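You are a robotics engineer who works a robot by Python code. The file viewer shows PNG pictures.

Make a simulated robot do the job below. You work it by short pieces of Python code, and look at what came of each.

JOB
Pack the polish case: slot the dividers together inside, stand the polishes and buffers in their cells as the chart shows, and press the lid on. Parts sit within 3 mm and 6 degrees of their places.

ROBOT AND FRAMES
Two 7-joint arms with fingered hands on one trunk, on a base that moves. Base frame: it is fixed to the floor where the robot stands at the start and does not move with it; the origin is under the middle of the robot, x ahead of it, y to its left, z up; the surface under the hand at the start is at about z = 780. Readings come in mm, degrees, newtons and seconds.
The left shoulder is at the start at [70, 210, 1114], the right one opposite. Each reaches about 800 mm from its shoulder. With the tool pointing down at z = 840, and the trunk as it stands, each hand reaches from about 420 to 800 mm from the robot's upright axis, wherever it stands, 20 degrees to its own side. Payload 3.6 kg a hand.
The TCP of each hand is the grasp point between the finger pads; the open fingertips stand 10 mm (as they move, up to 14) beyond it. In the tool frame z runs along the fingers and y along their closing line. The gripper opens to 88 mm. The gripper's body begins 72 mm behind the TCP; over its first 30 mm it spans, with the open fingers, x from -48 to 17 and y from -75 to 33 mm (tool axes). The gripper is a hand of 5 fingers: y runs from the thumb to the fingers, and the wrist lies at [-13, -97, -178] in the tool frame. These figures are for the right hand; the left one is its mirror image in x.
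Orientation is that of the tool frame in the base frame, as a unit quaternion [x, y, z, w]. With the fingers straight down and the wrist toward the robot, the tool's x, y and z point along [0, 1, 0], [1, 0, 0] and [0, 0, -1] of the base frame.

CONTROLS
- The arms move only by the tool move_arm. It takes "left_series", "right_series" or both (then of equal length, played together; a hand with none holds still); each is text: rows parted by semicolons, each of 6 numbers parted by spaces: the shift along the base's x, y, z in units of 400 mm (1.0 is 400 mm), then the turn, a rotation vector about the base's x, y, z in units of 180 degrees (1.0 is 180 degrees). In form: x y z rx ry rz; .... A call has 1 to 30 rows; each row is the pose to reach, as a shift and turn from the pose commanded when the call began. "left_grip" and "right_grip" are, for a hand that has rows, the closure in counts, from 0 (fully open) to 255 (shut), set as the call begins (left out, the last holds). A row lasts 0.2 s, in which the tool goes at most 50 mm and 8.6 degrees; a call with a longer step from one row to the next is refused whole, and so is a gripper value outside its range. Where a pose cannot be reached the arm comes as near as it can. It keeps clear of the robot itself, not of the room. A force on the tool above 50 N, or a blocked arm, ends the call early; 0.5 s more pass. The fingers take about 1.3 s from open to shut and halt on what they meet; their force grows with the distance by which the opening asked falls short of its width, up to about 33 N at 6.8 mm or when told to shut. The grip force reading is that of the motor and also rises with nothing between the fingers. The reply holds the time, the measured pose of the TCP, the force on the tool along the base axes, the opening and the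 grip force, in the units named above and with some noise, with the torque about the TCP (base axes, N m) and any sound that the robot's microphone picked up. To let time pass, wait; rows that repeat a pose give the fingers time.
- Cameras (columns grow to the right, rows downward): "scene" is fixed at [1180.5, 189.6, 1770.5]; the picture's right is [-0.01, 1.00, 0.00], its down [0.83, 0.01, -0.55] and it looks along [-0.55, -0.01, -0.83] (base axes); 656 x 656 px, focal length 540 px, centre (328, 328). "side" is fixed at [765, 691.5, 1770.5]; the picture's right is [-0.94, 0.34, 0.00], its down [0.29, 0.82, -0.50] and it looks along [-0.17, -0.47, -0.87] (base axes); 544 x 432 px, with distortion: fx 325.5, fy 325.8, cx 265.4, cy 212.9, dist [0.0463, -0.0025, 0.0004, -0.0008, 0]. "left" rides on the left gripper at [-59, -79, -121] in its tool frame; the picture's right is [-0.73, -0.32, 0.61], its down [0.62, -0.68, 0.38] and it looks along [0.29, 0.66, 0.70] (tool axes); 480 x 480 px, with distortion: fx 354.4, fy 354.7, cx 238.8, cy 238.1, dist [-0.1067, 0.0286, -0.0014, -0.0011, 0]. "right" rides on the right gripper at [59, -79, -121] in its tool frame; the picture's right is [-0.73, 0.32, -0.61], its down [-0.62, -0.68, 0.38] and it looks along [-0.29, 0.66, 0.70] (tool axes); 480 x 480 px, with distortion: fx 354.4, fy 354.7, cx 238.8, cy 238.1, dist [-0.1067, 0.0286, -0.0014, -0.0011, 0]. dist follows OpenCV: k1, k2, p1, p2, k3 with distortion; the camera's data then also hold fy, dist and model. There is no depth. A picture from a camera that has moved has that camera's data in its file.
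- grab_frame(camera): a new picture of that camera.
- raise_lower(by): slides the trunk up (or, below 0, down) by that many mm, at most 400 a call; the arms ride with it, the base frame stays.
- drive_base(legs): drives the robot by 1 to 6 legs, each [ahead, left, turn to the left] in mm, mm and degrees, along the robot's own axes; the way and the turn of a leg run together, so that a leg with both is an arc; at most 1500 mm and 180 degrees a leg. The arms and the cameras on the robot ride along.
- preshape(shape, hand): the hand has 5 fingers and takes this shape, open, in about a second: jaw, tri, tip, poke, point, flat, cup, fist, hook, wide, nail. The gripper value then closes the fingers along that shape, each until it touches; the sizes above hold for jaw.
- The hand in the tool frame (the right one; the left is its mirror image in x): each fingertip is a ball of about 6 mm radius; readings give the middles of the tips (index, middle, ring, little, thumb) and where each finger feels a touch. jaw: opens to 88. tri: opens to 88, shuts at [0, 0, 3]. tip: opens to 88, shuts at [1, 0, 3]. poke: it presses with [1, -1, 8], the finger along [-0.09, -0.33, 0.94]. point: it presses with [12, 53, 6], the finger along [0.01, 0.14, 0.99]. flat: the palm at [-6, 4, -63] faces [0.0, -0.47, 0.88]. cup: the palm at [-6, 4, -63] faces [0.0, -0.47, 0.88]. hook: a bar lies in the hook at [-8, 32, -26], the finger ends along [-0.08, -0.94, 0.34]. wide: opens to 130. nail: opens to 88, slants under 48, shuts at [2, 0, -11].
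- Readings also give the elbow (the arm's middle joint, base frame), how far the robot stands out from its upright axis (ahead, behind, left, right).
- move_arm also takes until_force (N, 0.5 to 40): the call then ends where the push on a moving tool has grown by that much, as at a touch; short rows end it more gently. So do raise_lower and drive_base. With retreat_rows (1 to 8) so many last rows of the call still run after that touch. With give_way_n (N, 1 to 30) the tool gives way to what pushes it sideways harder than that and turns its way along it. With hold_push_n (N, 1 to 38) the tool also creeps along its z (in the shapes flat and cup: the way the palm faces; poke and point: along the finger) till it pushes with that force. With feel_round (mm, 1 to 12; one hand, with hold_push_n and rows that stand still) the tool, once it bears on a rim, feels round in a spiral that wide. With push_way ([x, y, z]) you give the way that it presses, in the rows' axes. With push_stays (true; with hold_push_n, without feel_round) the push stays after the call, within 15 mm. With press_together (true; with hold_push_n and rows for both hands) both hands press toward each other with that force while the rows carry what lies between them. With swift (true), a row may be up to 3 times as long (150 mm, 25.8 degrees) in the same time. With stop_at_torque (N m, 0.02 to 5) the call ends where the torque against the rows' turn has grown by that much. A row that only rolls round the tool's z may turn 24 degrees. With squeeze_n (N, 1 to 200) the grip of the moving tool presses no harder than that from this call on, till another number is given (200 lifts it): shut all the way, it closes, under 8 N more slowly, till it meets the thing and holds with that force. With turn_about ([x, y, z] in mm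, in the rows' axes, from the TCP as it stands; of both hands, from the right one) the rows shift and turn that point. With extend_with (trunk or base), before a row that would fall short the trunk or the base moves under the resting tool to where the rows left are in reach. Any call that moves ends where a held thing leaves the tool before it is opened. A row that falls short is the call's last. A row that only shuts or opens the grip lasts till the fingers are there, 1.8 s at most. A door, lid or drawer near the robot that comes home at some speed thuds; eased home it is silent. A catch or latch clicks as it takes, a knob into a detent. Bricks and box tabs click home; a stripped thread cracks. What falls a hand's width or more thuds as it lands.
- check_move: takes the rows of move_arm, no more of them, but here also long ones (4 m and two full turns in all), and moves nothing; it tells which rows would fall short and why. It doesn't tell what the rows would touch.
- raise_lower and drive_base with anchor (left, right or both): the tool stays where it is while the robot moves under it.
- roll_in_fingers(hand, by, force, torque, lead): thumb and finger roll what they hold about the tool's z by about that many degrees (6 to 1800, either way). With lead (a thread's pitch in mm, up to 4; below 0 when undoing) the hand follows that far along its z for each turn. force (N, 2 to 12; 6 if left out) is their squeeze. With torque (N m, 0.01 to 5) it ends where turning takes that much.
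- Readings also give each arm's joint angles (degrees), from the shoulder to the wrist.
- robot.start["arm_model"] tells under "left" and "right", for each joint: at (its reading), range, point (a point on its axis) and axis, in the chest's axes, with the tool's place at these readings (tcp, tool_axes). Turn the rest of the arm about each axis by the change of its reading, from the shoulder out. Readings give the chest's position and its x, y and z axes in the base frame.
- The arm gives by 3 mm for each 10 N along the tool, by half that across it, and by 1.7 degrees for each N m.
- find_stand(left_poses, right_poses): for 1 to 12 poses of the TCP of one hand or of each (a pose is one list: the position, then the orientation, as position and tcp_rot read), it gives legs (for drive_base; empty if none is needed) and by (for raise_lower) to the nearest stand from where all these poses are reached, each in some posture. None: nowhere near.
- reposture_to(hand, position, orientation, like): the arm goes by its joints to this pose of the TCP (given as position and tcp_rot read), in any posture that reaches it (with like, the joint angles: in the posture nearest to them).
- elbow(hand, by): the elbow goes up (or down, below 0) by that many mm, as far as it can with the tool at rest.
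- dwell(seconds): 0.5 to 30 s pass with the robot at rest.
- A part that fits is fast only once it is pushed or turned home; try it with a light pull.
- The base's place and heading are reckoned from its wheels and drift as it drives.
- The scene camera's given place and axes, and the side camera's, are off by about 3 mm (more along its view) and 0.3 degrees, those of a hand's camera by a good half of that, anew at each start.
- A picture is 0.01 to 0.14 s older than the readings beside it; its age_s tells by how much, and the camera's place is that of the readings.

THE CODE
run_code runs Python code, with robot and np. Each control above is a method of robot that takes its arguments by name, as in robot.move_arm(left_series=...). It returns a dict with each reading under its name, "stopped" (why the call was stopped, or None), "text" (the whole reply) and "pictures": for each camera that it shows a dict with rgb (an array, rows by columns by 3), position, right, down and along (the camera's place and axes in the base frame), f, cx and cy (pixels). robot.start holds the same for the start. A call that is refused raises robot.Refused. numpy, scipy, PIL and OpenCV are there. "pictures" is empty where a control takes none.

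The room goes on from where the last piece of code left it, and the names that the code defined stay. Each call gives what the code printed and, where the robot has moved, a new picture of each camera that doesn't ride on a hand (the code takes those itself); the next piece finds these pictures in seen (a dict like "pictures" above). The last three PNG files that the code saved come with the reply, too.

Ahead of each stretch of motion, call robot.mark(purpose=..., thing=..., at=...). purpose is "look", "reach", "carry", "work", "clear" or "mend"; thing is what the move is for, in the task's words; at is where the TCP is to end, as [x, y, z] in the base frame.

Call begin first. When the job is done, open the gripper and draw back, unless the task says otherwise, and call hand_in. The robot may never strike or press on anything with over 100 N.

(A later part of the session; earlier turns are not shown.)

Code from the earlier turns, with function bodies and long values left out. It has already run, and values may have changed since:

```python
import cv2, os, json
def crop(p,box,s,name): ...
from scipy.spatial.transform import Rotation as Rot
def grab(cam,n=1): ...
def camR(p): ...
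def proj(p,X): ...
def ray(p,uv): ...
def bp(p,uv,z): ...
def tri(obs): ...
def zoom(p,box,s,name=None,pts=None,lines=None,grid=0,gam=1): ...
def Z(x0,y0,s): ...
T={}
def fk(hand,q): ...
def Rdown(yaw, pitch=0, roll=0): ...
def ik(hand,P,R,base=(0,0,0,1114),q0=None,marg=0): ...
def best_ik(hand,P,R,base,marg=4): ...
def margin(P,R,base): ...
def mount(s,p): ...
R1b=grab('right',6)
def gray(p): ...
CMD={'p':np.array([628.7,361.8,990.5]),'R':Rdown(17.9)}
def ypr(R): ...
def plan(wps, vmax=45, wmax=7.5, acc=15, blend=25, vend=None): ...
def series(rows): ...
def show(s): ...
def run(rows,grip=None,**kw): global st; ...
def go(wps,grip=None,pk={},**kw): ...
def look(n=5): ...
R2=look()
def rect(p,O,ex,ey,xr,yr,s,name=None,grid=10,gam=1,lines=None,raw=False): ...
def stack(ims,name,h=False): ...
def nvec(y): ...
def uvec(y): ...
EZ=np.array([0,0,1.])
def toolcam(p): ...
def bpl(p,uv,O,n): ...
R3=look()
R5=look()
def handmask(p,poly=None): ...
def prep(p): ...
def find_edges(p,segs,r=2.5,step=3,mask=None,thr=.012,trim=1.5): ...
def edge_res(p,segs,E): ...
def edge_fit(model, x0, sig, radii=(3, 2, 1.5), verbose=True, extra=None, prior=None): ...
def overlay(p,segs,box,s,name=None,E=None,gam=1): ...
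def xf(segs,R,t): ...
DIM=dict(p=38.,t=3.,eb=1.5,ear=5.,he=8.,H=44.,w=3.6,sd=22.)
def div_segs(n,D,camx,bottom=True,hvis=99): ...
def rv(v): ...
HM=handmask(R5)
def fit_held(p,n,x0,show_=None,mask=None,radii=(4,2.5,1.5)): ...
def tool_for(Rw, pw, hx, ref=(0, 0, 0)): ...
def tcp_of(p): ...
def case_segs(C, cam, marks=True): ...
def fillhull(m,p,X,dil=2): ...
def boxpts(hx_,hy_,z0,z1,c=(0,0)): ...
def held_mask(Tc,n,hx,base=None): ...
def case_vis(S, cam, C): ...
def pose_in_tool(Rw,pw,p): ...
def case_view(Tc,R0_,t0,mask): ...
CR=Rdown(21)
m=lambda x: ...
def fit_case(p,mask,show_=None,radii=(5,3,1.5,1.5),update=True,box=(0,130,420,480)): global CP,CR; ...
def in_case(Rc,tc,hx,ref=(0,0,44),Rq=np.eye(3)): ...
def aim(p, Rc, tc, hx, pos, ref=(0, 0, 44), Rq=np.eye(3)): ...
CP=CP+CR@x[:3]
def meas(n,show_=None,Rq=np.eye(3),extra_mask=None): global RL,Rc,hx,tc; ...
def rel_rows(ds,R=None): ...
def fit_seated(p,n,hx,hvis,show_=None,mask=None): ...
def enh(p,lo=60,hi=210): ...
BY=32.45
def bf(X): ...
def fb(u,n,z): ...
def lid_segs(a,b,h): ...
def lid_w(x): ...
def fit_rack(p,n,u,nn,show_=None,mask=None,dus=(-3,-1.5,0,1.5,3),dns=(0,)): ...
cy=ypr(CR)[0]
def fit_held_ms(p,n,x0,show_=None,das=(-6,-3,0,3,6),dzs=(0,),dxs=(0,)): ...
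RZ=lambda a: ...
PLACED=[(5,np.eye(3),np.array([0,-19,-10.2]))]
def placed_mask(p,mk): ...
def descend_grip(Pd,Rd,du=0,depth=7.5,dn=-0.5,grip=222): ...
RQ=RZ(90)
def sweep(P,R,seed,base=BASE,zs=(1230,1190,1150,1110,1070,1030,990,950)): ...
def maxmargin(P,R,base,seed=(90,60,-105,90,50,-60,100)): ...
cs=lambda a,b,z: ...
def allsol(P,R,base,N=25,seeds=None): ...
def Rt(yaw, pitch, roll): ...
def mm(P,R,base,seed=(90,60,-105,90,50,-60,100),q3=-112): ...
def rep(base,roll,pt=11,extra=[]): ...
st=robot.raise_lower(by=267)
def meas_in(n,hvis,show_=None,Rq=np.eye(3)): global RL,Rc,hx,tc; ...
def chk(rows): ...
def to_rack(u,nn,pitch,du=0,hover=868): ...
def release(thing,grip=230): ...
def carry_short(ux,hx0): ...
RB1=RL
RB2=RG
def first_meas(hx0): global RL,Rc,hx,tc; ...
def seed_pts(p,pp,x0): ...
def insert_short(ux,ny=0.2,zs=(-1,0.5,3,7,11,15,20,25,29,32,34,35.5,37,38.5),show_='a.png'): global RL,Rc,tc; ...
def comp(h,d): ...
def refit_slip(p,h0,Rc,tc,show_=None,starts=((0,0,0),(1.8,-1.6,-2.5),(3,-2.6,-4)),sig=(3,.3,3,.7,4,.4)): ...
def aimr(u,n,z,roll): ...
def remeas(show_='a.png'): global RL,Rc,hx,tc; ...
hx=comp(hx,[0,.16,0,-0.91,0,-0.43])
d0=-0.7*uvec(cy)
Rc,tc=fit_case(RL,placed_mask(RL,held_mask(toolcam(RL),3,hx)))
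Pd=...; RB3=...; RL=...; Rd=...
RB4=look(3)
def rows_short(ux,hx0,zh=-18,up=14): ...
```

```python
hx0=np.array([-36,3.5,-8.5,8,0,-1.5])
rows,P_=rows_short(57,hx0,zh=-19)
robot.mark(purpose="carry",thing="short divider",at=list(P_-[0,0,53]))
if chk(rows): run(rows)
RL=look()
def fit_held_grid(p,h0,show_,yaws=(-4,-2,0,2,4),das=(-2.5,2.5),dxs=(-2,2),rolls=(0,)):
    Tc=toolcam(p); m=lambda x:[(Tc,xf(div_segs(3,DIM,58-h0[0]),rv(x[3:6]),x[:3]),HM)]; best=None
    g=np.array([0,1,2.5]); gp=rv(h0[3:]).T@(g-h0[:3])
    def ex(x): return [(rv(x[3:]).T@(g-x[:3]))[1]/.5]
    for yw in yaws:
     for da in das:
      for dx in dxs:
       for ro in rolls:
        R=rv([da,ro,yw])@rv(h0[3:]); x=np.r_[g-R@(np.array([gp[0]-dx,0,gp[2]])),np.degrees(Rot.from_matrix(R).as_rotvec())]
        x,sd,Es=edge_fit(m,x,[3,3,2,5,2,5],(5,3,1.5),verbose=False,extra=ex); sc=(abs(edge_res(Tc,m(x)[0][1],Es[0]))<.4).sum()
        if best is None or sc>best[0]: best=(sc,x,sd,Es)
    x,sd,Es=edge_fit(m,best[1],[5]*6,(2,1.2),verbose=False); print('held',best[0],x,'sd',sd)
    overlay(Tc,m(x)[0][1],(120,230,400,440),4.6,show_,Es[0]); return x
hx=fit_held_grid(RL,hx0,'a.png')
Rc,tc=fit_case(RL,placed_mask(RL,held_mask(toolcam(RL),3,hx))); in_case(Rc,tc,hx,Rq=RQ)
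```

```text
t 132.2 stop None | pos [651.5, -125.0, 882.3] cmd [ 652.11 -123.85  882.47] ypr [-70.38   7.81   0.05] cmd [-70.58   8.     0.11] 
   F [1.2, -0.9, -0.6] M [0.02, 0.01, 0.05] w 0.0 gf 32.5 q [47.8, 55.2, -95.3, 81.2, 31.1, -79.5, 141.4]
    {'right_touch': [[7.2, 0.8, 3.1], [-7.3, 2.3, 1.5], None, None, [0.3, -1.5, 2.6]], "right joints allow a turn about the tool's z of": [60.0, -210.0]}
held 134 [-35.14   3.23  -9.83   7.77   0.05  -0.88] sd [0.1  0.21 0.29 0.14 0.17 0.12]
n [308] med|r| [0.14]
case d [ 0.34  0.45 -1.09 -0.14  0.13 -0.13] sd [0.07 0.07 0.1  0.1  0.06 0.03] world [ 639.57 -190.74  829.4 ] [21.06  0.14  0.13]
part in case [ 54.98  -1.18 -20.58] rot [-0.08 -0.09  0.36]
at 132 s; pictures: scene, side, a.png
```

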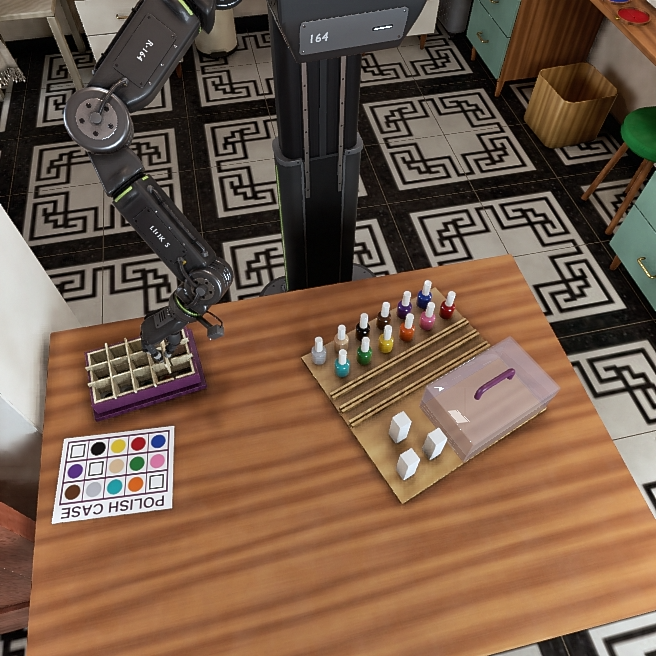

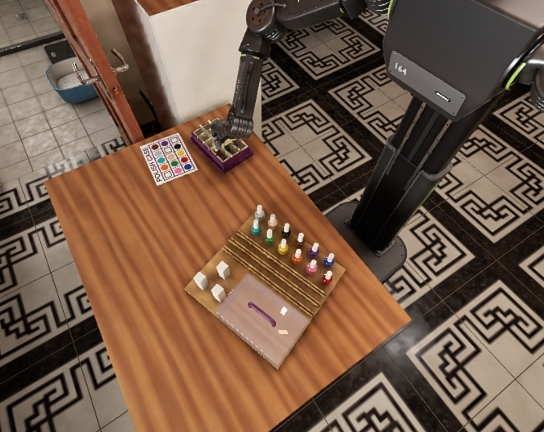

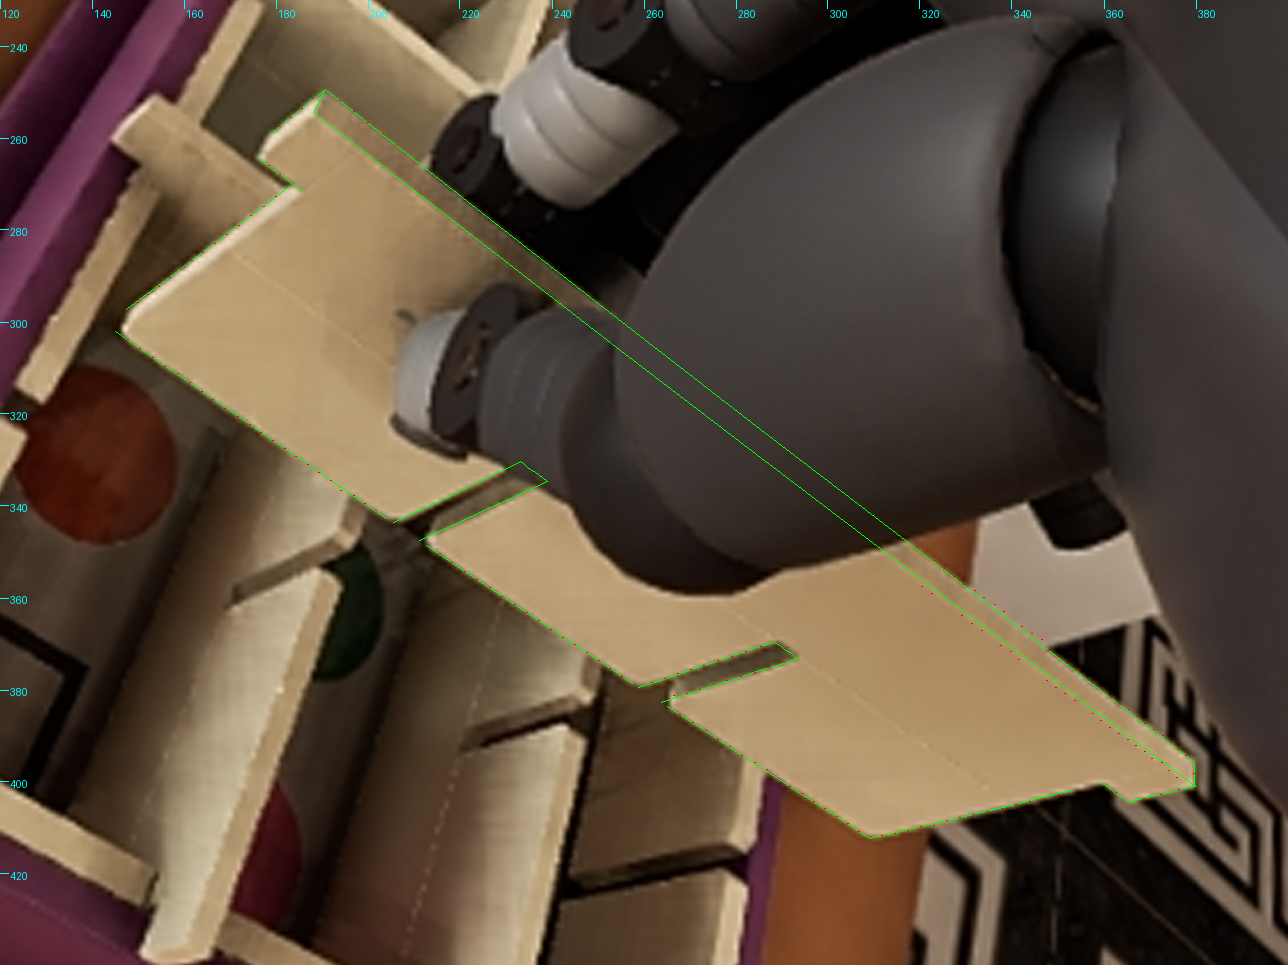

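```python
UX=57
run([aimr(57,0.3,z,0) for z in (-19,-16,-13.5,-12.5)])
remeas()
```

```text
t 133.4 stop None | pos [651.9, -121.8, 873.9] cmd [ 652.67 -121.27  874.45] ypr [-70.38   7.81   0.05] cmd [-70.24   7.92   0.19] 
   F [-1.3, 0.6, 0.0] M [0.02, -0.01, -0.01] w 0.0 gf 32.8 q [47.0, 53.5, -95.1, 78.7, 30.8, -78.6, 141.4]
    {'right_touch': [[7.1, 1.0, 3.3], [-7.6, 1.8, 2.1], None, None, [0.0, -1.2, 2.2]], "right joints allow a turn about the tool's z of": [90.0, -200.0]}
n [302] med|r| [0.15]
case d [ 1.2  -0.28 -0.09 -0.27  0.08  0.1 ] sd [0.08 0.08 0.1  0.1  0.06 0.03] world [ 638.88 -189.73  829.49] [20.96  0.27  0.08]
slip 138 [ 0.01  0.04  0.02  0.04 -0.06 -0.02] [0.09 0.18 0.2  0.11 0.13 0.1 ]
part in case [ 57.31 -57.43 -11.27] rot [-0.04 -0.13  0.29]
part in case [ 57.02   1.26 -11.14] rot [-0.04 -0.13  0.29]
part in case [ 56.72  59.96 -11.  ] rot [-0.04 -0.13  0.29]
at 133 s; pictures: scene, side, a.png
```

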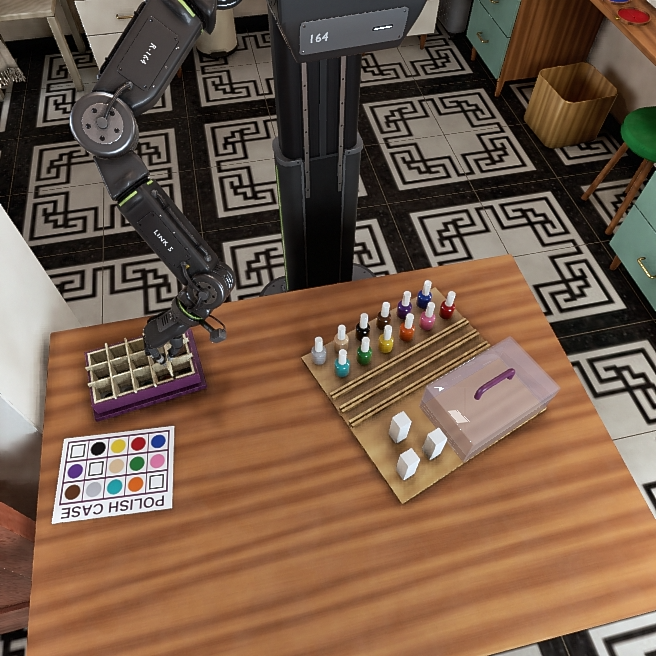

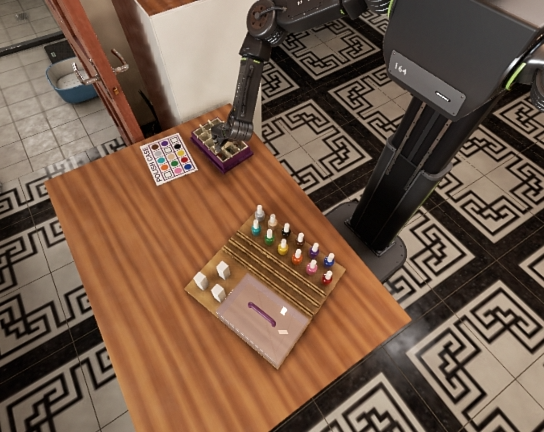

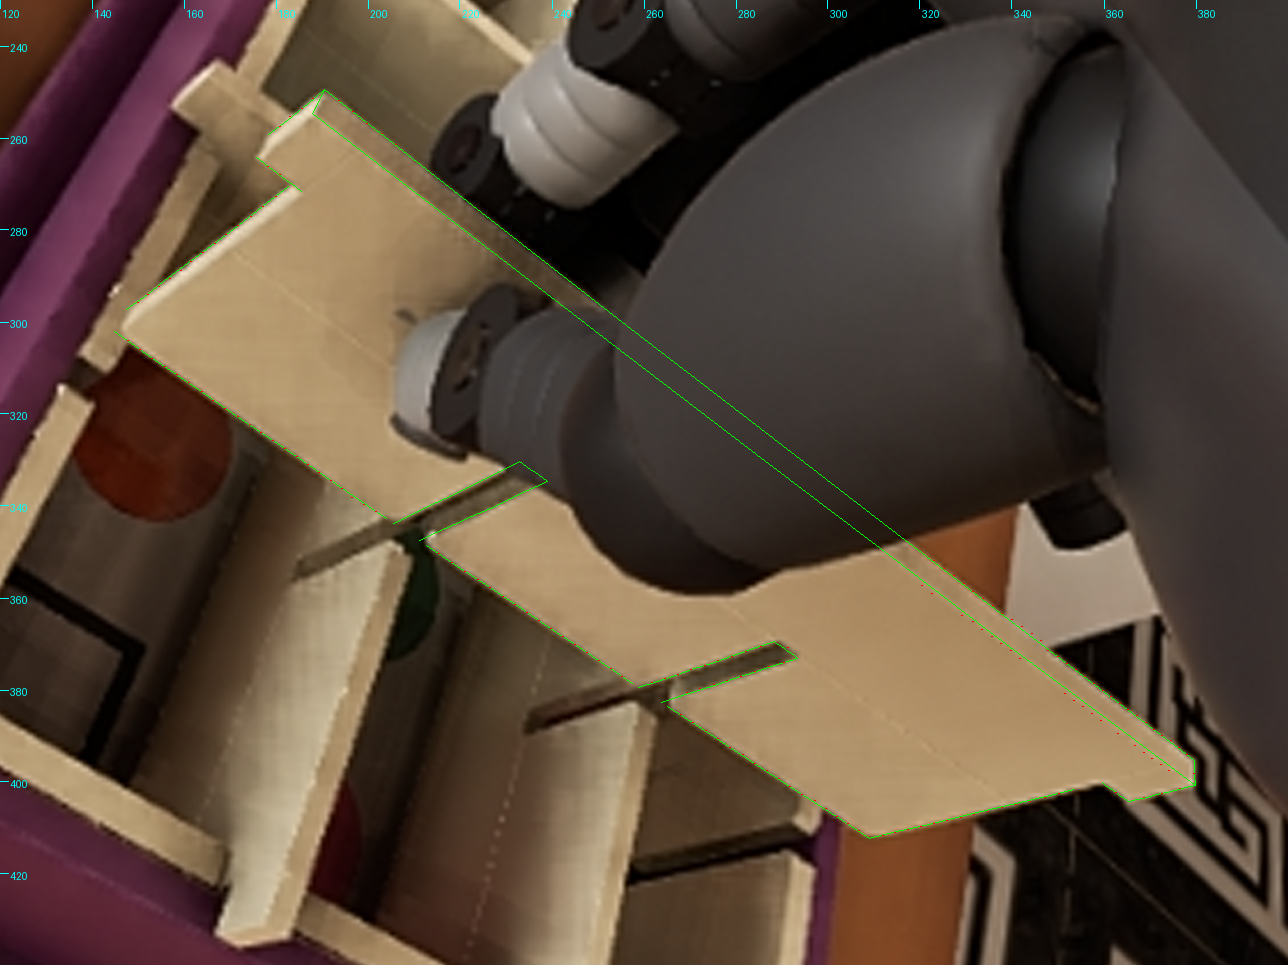

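```python
robot.mark(purpose="work",thing="short divider",at=list(CMD['p']-[0,0,45]))
run([aimr(57,0.4,z,r_) for z,r_ in ((-10,0.2),(-7.5,.5),(-4.5,.8),(-2.3,.8))],until_force=3)
remeas()
```

```text
t 135.3 stop None | pos [652.4, -123.8, 866.6] cmd [ 651.32 -121.63  866.17] ypr [-70.     7.53   1.12] cmd [-70.08   7.86   1.13] 
   F [0.0, -0.2, -1.0] M [-0.03, -0.02, -0.05] w 0.0 gf 33.1 q [46.1, 53.0, -95.1, 77.6, 29.6, -76.9, 142.5]
    {'right_touch': [[6.7, -0.2, 3.0], [-8.0, 2.4, 1.6], None, None, [-0.2, -0.8, 1.6]], "right joints allow a turn about the tool's z of": [90.0, -200.0]}
n [278] med|r| [0.12]
case d [-0.59  0.4  -0.86 -0.22  0.22 -0.05] sd [0.07 0.07 0.1  0.09 0.06 0.03] world [ 639.47 -190.13  830.34] [21.01  0.22  0.22]
slip 132 [ 0.05  0.12 -0.38  0.27 -0.34 -0.14] [0.09 0.18 0.2  0.12 0.14 0.1 ]
part in case [ 55.82 -57.44  -2.45] rot [ 0.29  0.5  -0.28]
part in case [56.11  1.26 -2.96] rot [ 0.29  0.5  -0.28]
part in case [56.4  59.95 -3.47] rot [ 0.29  0.5  -0.28]
at 136 s; pictures: scene, side, a.png
```

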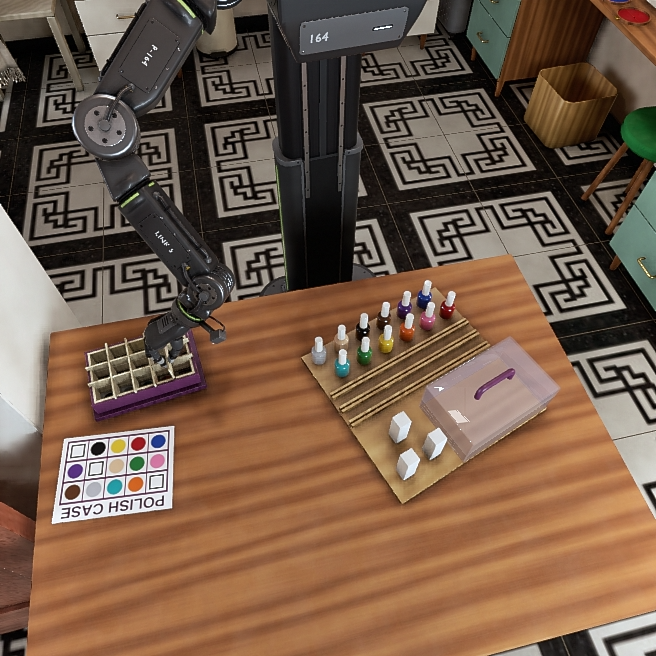

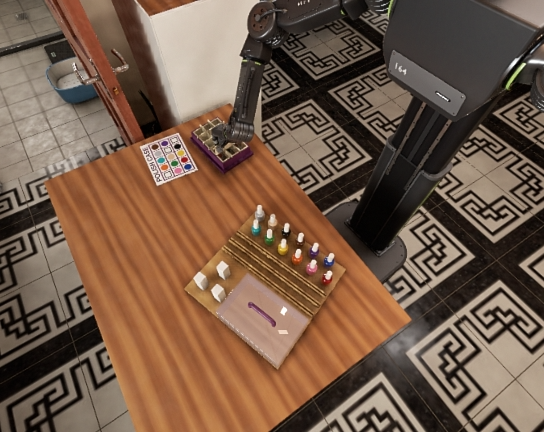

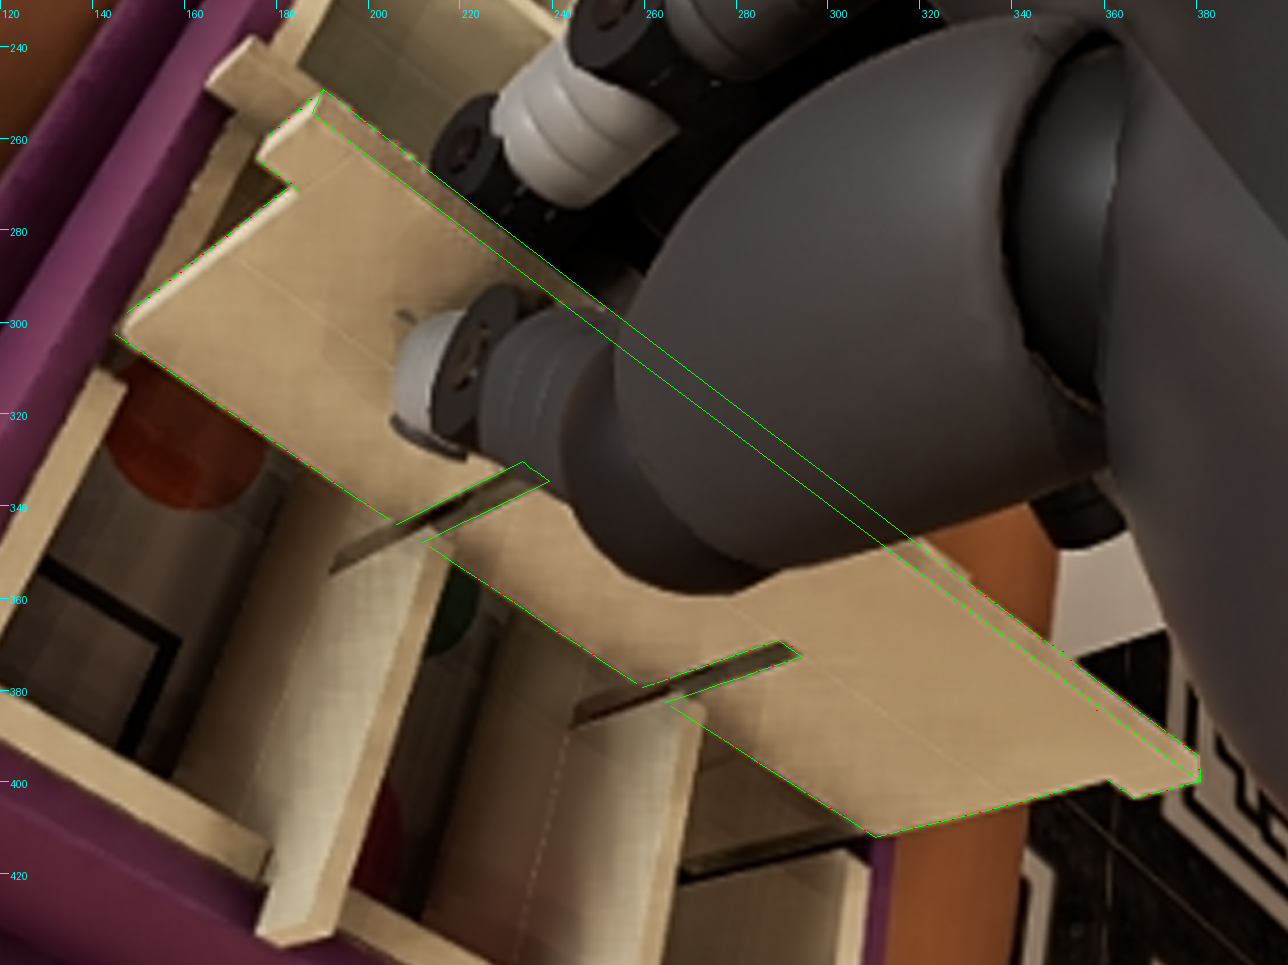

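```python
run([aimr(57,0.3,z,.9) for z in (-2.3,-1.4,-1.3)])
remeas()
```

```text
t 136.5 stop None | pos [650.7, -121.7, 866.1] cmd [ 649.89 -121.21  864.75] ypr [-70.01   7.84   1.53] cmd [-70.42   8.14   1.54] 
   F [-0.1, 0.5, -0.3] M [0.02, 0.02, 0.02] w 0.0 gf 32.8 q [45.7, 53.0, -95.2, 78.0, 29.0, -77.1, 143.4]
    {'right_touch': [[7.6, 1.0, 3.0], [-7.9, 1.3, 1.7], None, None, [-0.1, -2.1, 2.5]], "right joints allow a turn about the tool's z of": [60.0, -200.0]}
n [299] med|r| [0.12]
case d [-0.55  1.13  0.74 -0.35  0.19 -0.06] sd [0.08 0.06 0.09 0.09 0.06 0.03] world [ 640.72 -190.24  829.6 ] [21.08  0.35  0.19]
slip 118 [-0.25  0.1   1.14  0.12  1.27 -0.22] [0.09 0.19 0.23 0.13 0.16 0.11]
part in case [ 56.87 -57.55   1.28] rot [ 0.21  2.14 -0.51]
part in case [57.39  1.11 -0.92] rot [ 0.21  2.14 -0.51]
part in case [57.92 59.77 -3.11] rot [ 0.21  2.14 -0.51]
at 137 s; pictures: scene, side, a.png
```

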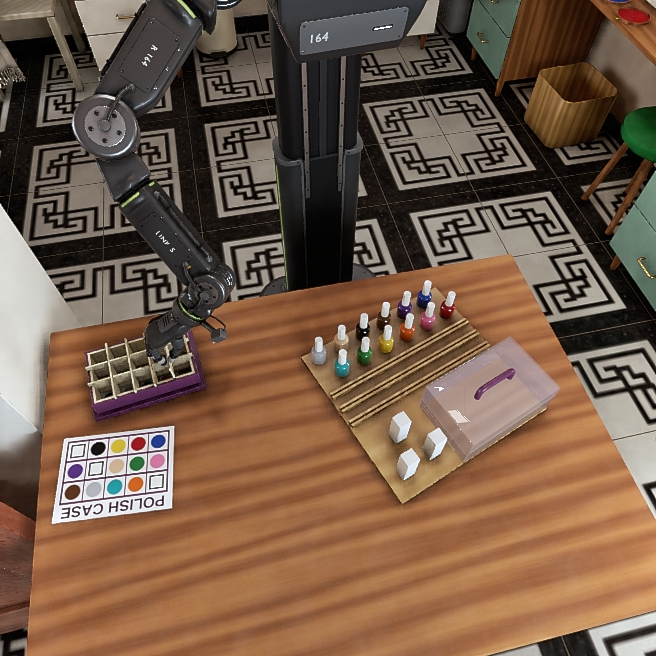

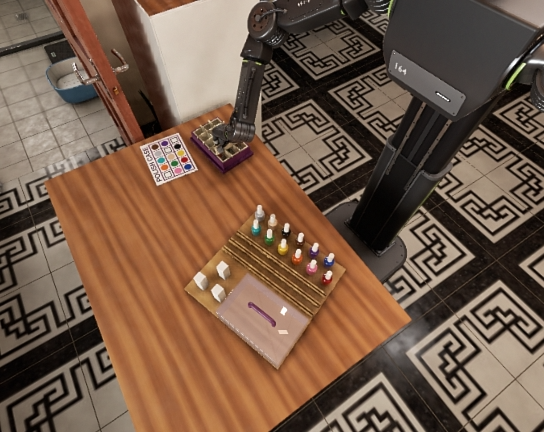

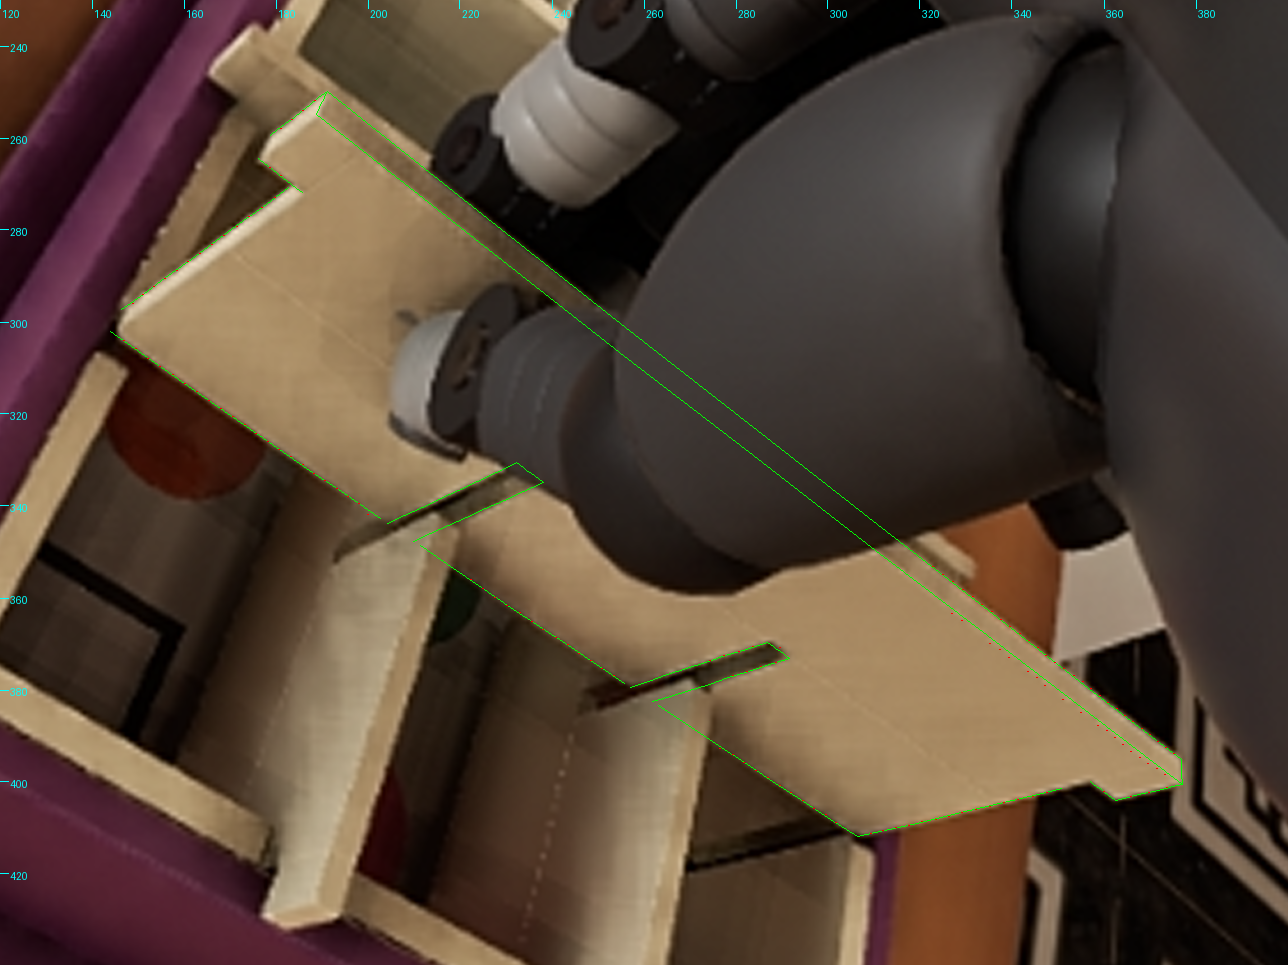

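```python
hx=comp(hx,[0.17,0,-0.75,0,-0.85,0])
run([aimr(56.9,0.5,z,r_) for z,r_ in ((-0.3,1.2),(1,.9),(3,.4),(5,0),(7,0))],until_force=4)
remeas()
```

```text
t 138.0 stop None | pos [651.9, -123.3, 855.8] cmd [ 650.81 -121.55  855.31] ypr [-70.63   8.56   0.4 ] cmd [-70.75   8.38   0.25] 
   F [0.1, -0.3, -0.9] M [-0.02, 0.05, -0.01] w 0.0 gf 32.7 q [45.2, 50.7, -95.0, 74.3, 29.8, -77.1, 142.4]
    {'right_touch': [[7.1, 1.3, 3.1], [-8.7, 1.8, 2.1], None, None, [-0.1, -2.4, 1.5]], "right joints allow a turn about the tool's z of": [80.0, -190.0]}
n [268] med|r| [0.21]
case d [ 1.51 -0.87 -0.55 -0.33  0.07  0.09] sd [0.08 0.09 0.1  0.09 0.06 0.03] world [ 639.36 -189.14  830.16] [20.99  0.33  0.07]
slip 103 [-0.18  0.16  0.66  0.69  1.06 -0.27] [0.09 0.21 0.22 0.13 0.14 0.12]
part in case [ 56.91 -58.06   8.46] rot [ 0.21  1.1  -0.02]
part in case [56.94  0.63  7.34] rot [ 0.21  1.1  -0.02]
part in case [56.96 59.32  6.21] rot [ 0.21  1.1  -0.02]
at 138 s; pictures: scene, side, a.png
```

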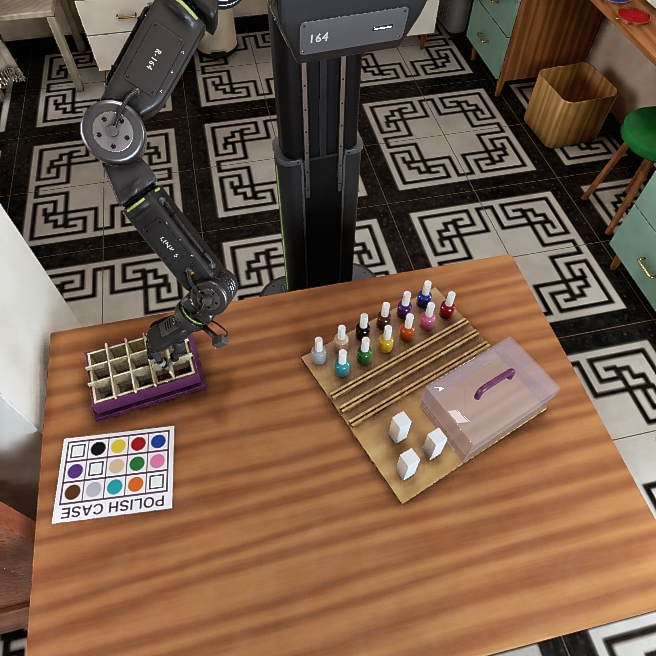

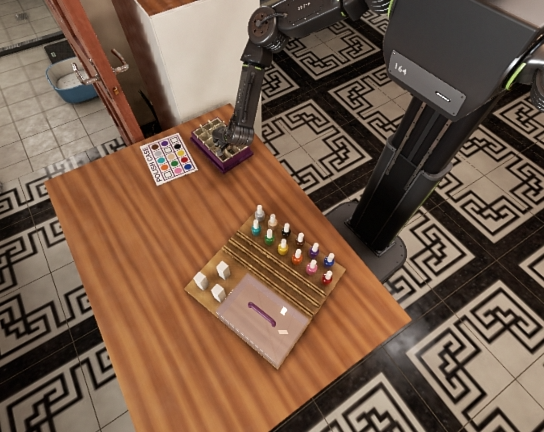

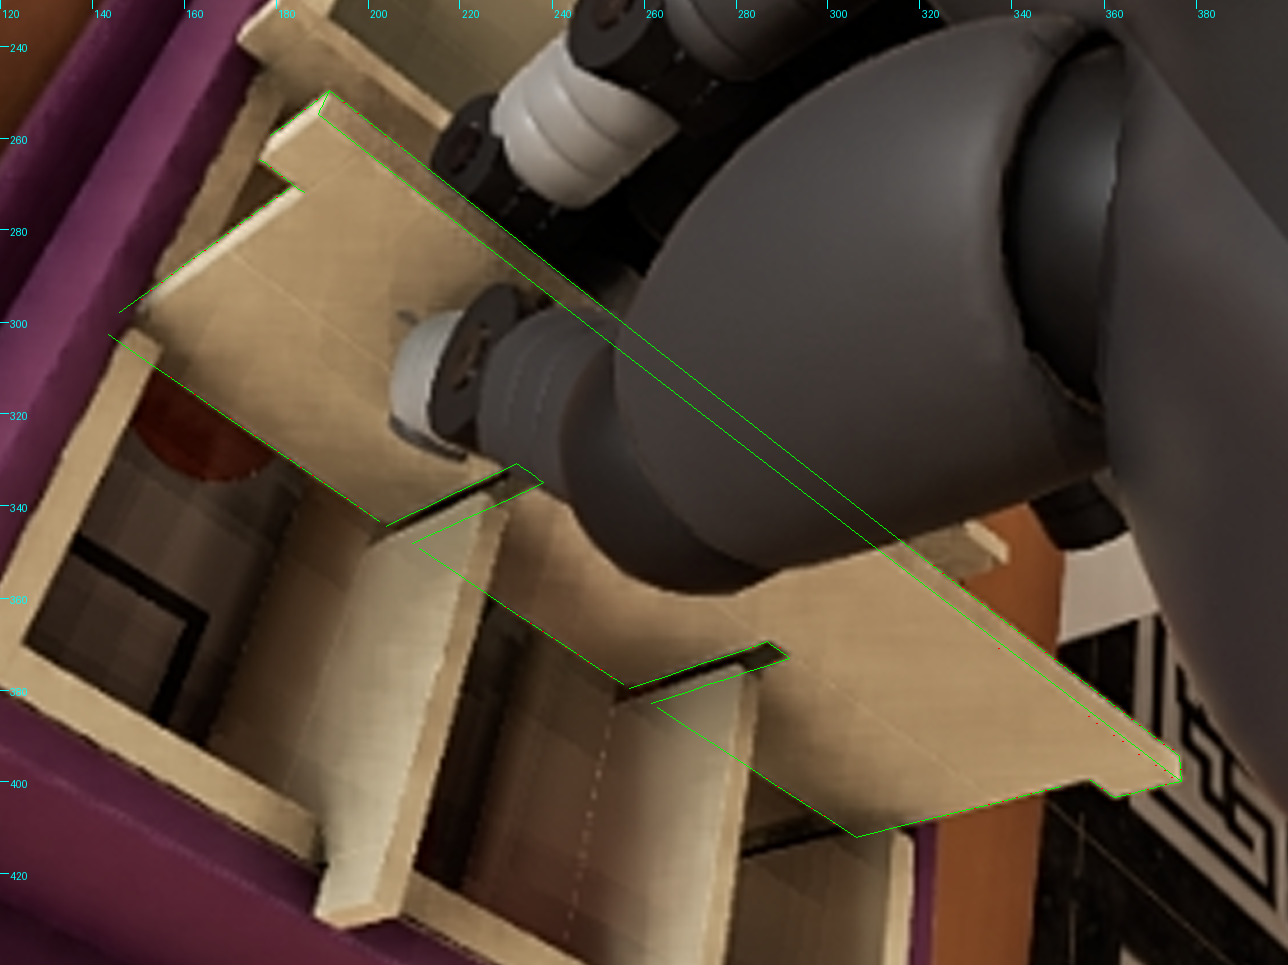

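```python
run([aimr(57,0.3,z,r_) for z,r_ in ((8.5,.6),(10.5,.2),(13,0),(17,0),(22,0),(27,0),(31,0),(33.5,0),(35,0),(36.5,0),(38,0))],until_force=4.5)
RL=look(); Rc,tc=fit_case(RL,placed_mask(RL,held_mask(toolcam(RL),3,hx))); in_case(Rc,tc,hx,Rq=RQ)
zoom(RL,(0,100,420,480),3,'a.png',lines=[s[:2] for s in xf(div_segs(3,DIM,93,False,10),tcp_of(RL)[1]@rv(hx[3:]),tcp_of(RL)[0]+tcp_of(RL)[1]@hx[:3])])
```

```text
t 140.7 stop stopped in row 11 (right hand): the force on the tool changed by as much as was asked; the commanded pose now lies on the row's line, as far along as the tool got | pos [650.7, -121.6, 827.7] cmd [ 650.7 -121.6  827.7] ypr [-70.43   8.84  -0.71] cmd [-70.43   8.84  -0.71] 
   F [0.0, -3.7, 2.5] M [-0.04, -0.01, 0.01] w 0.0 gf 32.8 q [42.9, 45.7, -94.6, 65.7, 29.7, -74.0, 141.2]
    {'right_touch': [[7.5, 1.4, 3.1], [-7.3, 2.2, 1.8], None, None, [0.5, -2.8, 1.6]], "right joints allow a turn about the tool's z of": [60.0, -170.0], 'stopped in row 11 (right hand)': "the force on the tool changed by as much as was asked; the commanded pose now lies on the row's line, as far along as the tool got"}
n [241] med|r| [0.15]
case d [-1.16  0.14  0.34 -0.01 -0.1   0.09] sd [0.09 0.1  0.08 0.07 0.05 0.04] world [ 639.91 -190.18  829.82] [20.9   0.01 -0.1 ]
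part in case [58.15  1.14 33.53] rot [ 0.08  0.19 -0.08]
at 141 s; pictures: scene, side, a.png
```

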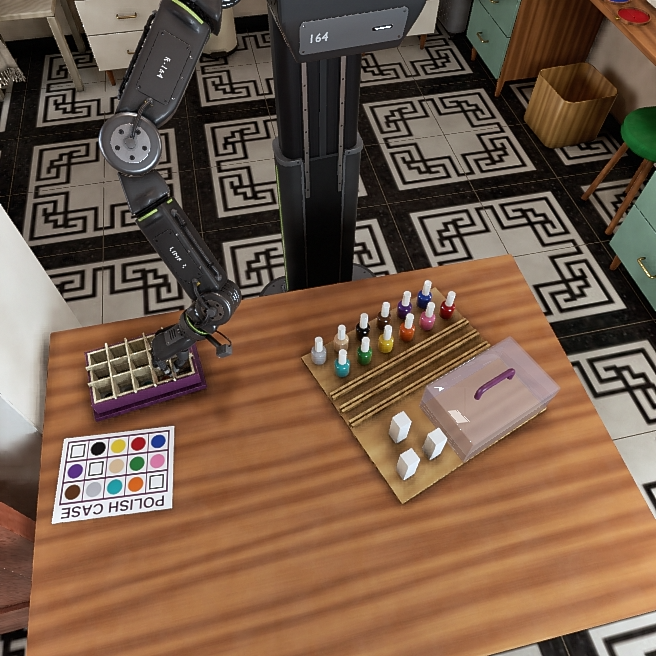

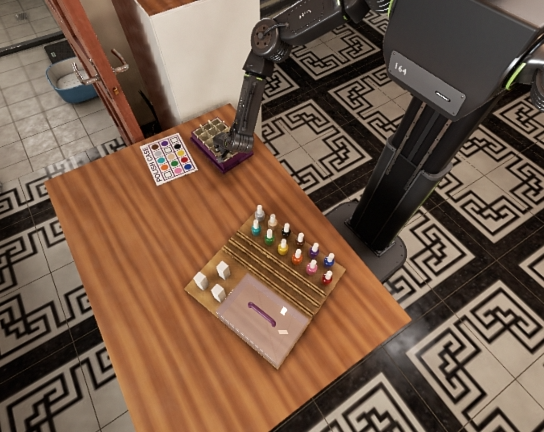

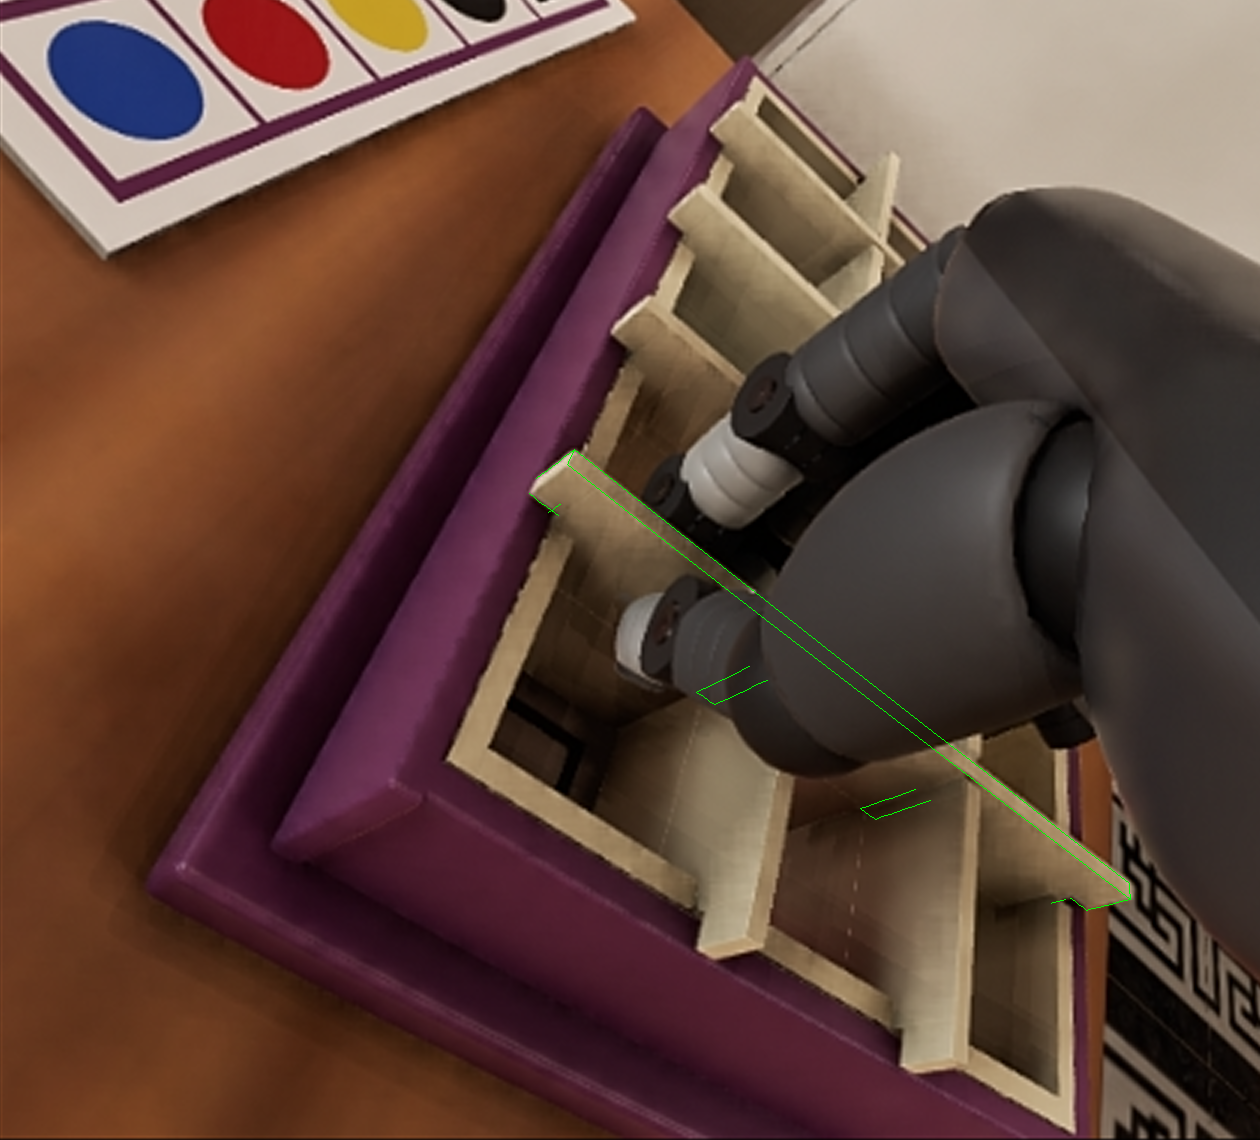

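```python
PLACED.append((3,RQ,np.array([57,0,-10.2])))
# buffer frame: origin top centre, z down
def buf_segs(w,H,cam,ch=1.2,bottom=True):
    h=w/2; S=[]
    N=[np.array(v,float) for v in((1,0,0),(0,1,0),(-1,0,0),(0,-1,0))]; vis=[(cam@n)>h for n in N]; Zd=np.array([0,0,1.])
    for i,n in enumerate(N):
        t=N[(i+1)%4]
        if not vis[i]: S.append((n*(h-ch*.3)-t*(h-2)+Zd*ch*.3,n*(h-ch*.3)+t*(h-2)+Zd*ch*.3))
        elif bottom: S.append((n*(h-ch*.3)-t*(h-2)+Zd*(H-ch*.3),n*(h-ch*.3)+t*(h-2)+Zd*(H-ch*.3)))
        if vis[i]: S.append((n*(h-ch*.3)-t*(h-2)+Zd*ch*.3,n*(h-ch*.3)+t*(h-2)+Zd*ch*.3))
        if vis[i]!=vis[(i+1)%4]:
            c=(n+t)*(h-ch*.3); S.append((c+Zd*3,c+Zd*(H-3)))
    return S
BP={k:T[k]+1.5*uvec(BY)+[0,0,5] for k in('B1','B2','B3')}
HMo=handmask(R1b,[(480,205),(360,158),(322,168),(268,185),(232,215),(240,235),(255,252),(275,252),(292,236),(262,280),(245,330),(175,375),(155,420),(175,440),(290,385),(362,345),(385,395),(440,445),(445,480),(480,480)])
views=[(R1b,HMo,['B1','B3']),(R2,HM,['B3']),(R5,HM,['B3']),(R3,HM,['B3'])]
def m(x):
    out=[]
    for j,(p,mk,ks) in enumerate(views):
        q=dict(p); prep(p); q['lin']=p['lin']; q['position']=p['position']+x[9+3*j:12+3*j]; S=[]
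        for k in ks:
            i=0 if k=='B1' else 1; O=np.r_[BP[k][:2]+x[3+3*i:5+3*i],x[2]]; R=Rdown(BY+x[5+3*i])
            S+=xf(buf_segs(x[0],x[1],Rdown(BY).T@(p['position']-BP[k])),R,O)
        out.append((q,S,mk))
    return out
x,sd,Es=edge_fit(m,np.r_[25,76,865,np.zeros(6+12)],[3,3,2]+[3,3,5]*2+[.7]*12,(5,3,2,1.5))
print(x,sd)
BW,BH=x[:2]; BP['B1']=np.r_[BP['B1'][:2]+x[3:5],x[2]]; BP['B3']=np.r_[BP['B3'][:2]+x[6:8],x[2]]
print(BP)
M=m(x); stack([overlay(M[0][0],M[0][1],(180,190,300,320),5,E=Es[0]),overlay(M[3][0],M[3][1],(245,65,365,195),5,E=Es[3])],'a.png',True)
```

```text
n [92, 75, 64, 85] med|r| [0.15 0.14 0.12 0.11]
[ 25.73  72.14 863.89  -1.33   1.41   2.06  -1.86   1.76   0.14  -0.27   0.55  -0.19  -0.17  -0.28  -0.2    0.41  -0.37   0.2    0.2   -0.07   0.32] [0.14 0.38 0.78 1.03 0.4  1.48 1.12 0.44 0.4  0.53 0.46 0.56 0.5  0.38 0.44 0.5  0.38 0.49 0.5  0.38 0.48]
{'B1': array([769.26, 325.1 , 863.89]), 'B2': array([841.6 , 333.54, 865.3 ]), 'B3': array([800.75, 386.94, 863.89])}
at 141 s; pictures: a.png
```

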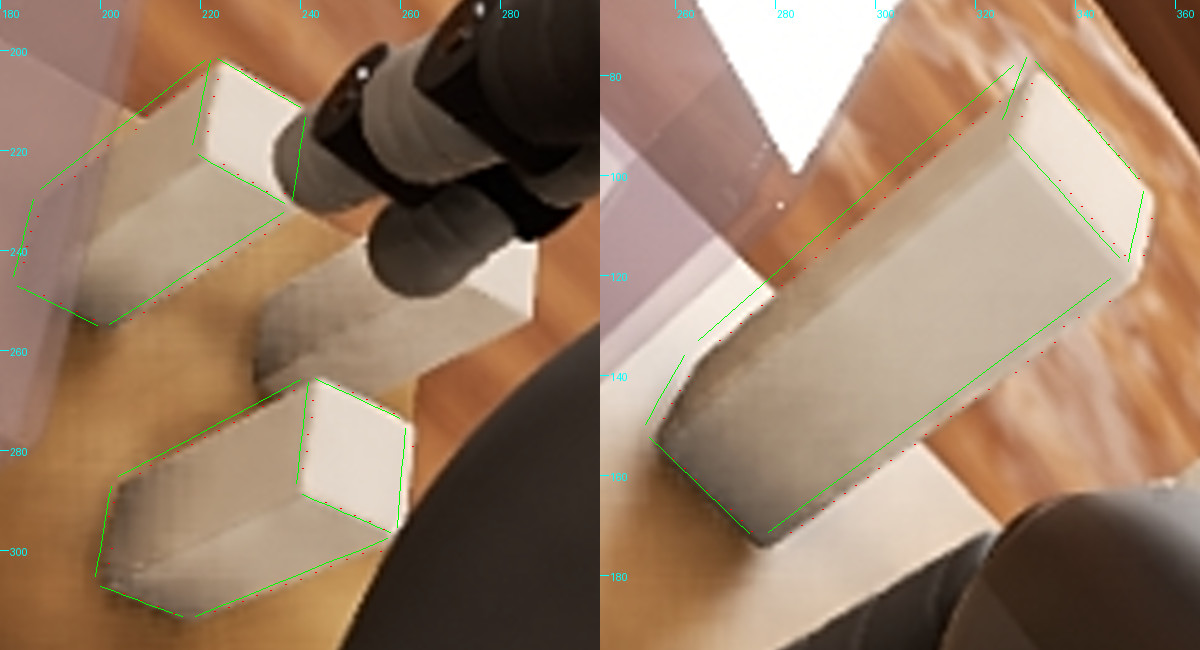

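```python
# bottle frame: origin cap top centre, z down
from scipy.spatial import ConvexHull
BD=dict(R=15.,H=76.,hs=43.,he=10.,rc=7.3,hc=31.,fb=1.5)
AN=np.linspace(0,2*np.pi,40,endpoint=False)
def bottle_pts(D):
    body=[(D['R']-D['fb'],D['H']),(D['R']-.3*D['fb'],D['H']-.3*D['fb']),(D['R'],D['H']-D['fb'])]
    for a in np.radians([0,15,30,45,60]): body.append((D['R']*np.cos(a),D['hs']-D['he']*np.sin(a)))
    cap=[(D['rc']-.5,0),(D['rc'],.5),(D['rc'],D['hc'])]
    ring=lambda L:np.concatenate([np.c_[r*np.cos(AN),r*np.sin(AN),z+0*AN] for r,z in L])
    return ring(body),ring(cap)
def bottle_idx(p,R,t,D,cap=True):
    B,C=bottle_pts(D); ub,uc=proj(p,B@R.T+t),proj(p,C@R.T+t)
    hb=ConvexHull(ub).vertices; hc=ConvexHull(uc).vertices; poly=uc[hc].astype('f4')
    I=[(a,b) for a,b in zip(hb,np.roll(hb,1)) if all(cv2.pointPolygonTest(poly,tuple(map(float,u)),True)<-1.5 for u in(ub[a],ub[b],(ub[a]+ub[b])/2))]
    if cap: I+=[(a+len(B),b+len(B)) for a,b in zip(hc,np.roll(hc,1))]
    return np.array(I)
def bottle_segs(I,R,t,D):
    P=np.concatenate(bottle_pts(D))@R.T+t; return [(P[a],P[b]) for a,b in I]
_fe=find_edges
def find_edges(p,segs,r=2.5,step=3,mask=None,thr=.012,trim=None):
    if trim is None: trim=0.0 if p.get('fine') else 1.5
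    return _fe(p,segs,r,step,mask,thr,trim)
names=['silver','nude','black','brown','purple','blue','teal','green','yellow','orange','pink','red']
POL={k:np.r_[(T[k]+2.3*uvec(BY))[:2],865.] for k in names}
views=[(RB1,['red','pink']),(RB2,['red','pink']),(RB3,['yellow','green']),(RB4,['yellow','green'])]
bk=list(BD); ks4=['red','pink','yellow','green']
def unpack(x):
    return dict(zip(bk,x[:7])),{k:np.r_[POL[k][:2]+x[8+2*i:10+2*i],x[7]] for i,k in enumerate(ks4)}
def camj(x,j):
    p=views[j][0]; prep(p); q=dict(p); q['fine']=1; q['position']=p['position']+x[16+3*j:19+3*j]; return q
x=np.r_[[BD[k] for k in bk],865,np.zeros(8+12)]; xp=x.copy()
for rr in((6,4),(3,2),(2,1.5)):
    D,Pz=unpack(x); II=[[bottle_idx(camj(x,j),Rdown(BY),Pz[k],D) for k in v[1]] for j,v in enumerate(views)]
    def m(x):
        D,Pz=unpack(x); return [(camj(x,j),sum([bottle_segs(II[j][i],Rdown(BY),Pz[k],D) for i,k in enumerate(v[1])],[]),HM) for j,v in enumerate(views)]
    x,sd,Es=edge_fit(m,x,[2,3,5,4,2,4,.7,1.5]+[2]*8+[.6]*12,rr,prior=xp)
print(dict(zip(bk,x[:7].round(2))),x[7:],sd[:8])
M=m(x); stack([overlay(M[j][0],M[j][1],(30,270,350,480),3.6,E=Es[j]) for j in(1,2)],'b.png')
```

```text
n [205, 277, 201, 282] med|r| [0.27 0.38 0.22 0.29]
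n [204, 285, 201, 284] med|r| [0.22 0.38 0.21 0.27]
n [196, 272, 199, 280] med|r| [0.2  0.33 0.2  0.27]
{'R': np.float64(15.36), 'H': np.float64(73.69), 'hs': np.float64(42.48), 'he': np.float64(4.86), 'rc': np.float64(7.67), 'hc': np.float64(34.51), 'fb': np.float64(1.89)} [865.31   0.28  -0.45   0.16   0.46   0.54   0.92   0.8    1.27   0.02  -0.39  -0.04  -0.06   0.38  -0.63  -0.21   0.57   0.12   0.09  -0.77   0.5 ] [0.11 0.81 0.33 0.62 0.06 0.26 0.66 0.81]
at 141 s; pictures: b.png
```

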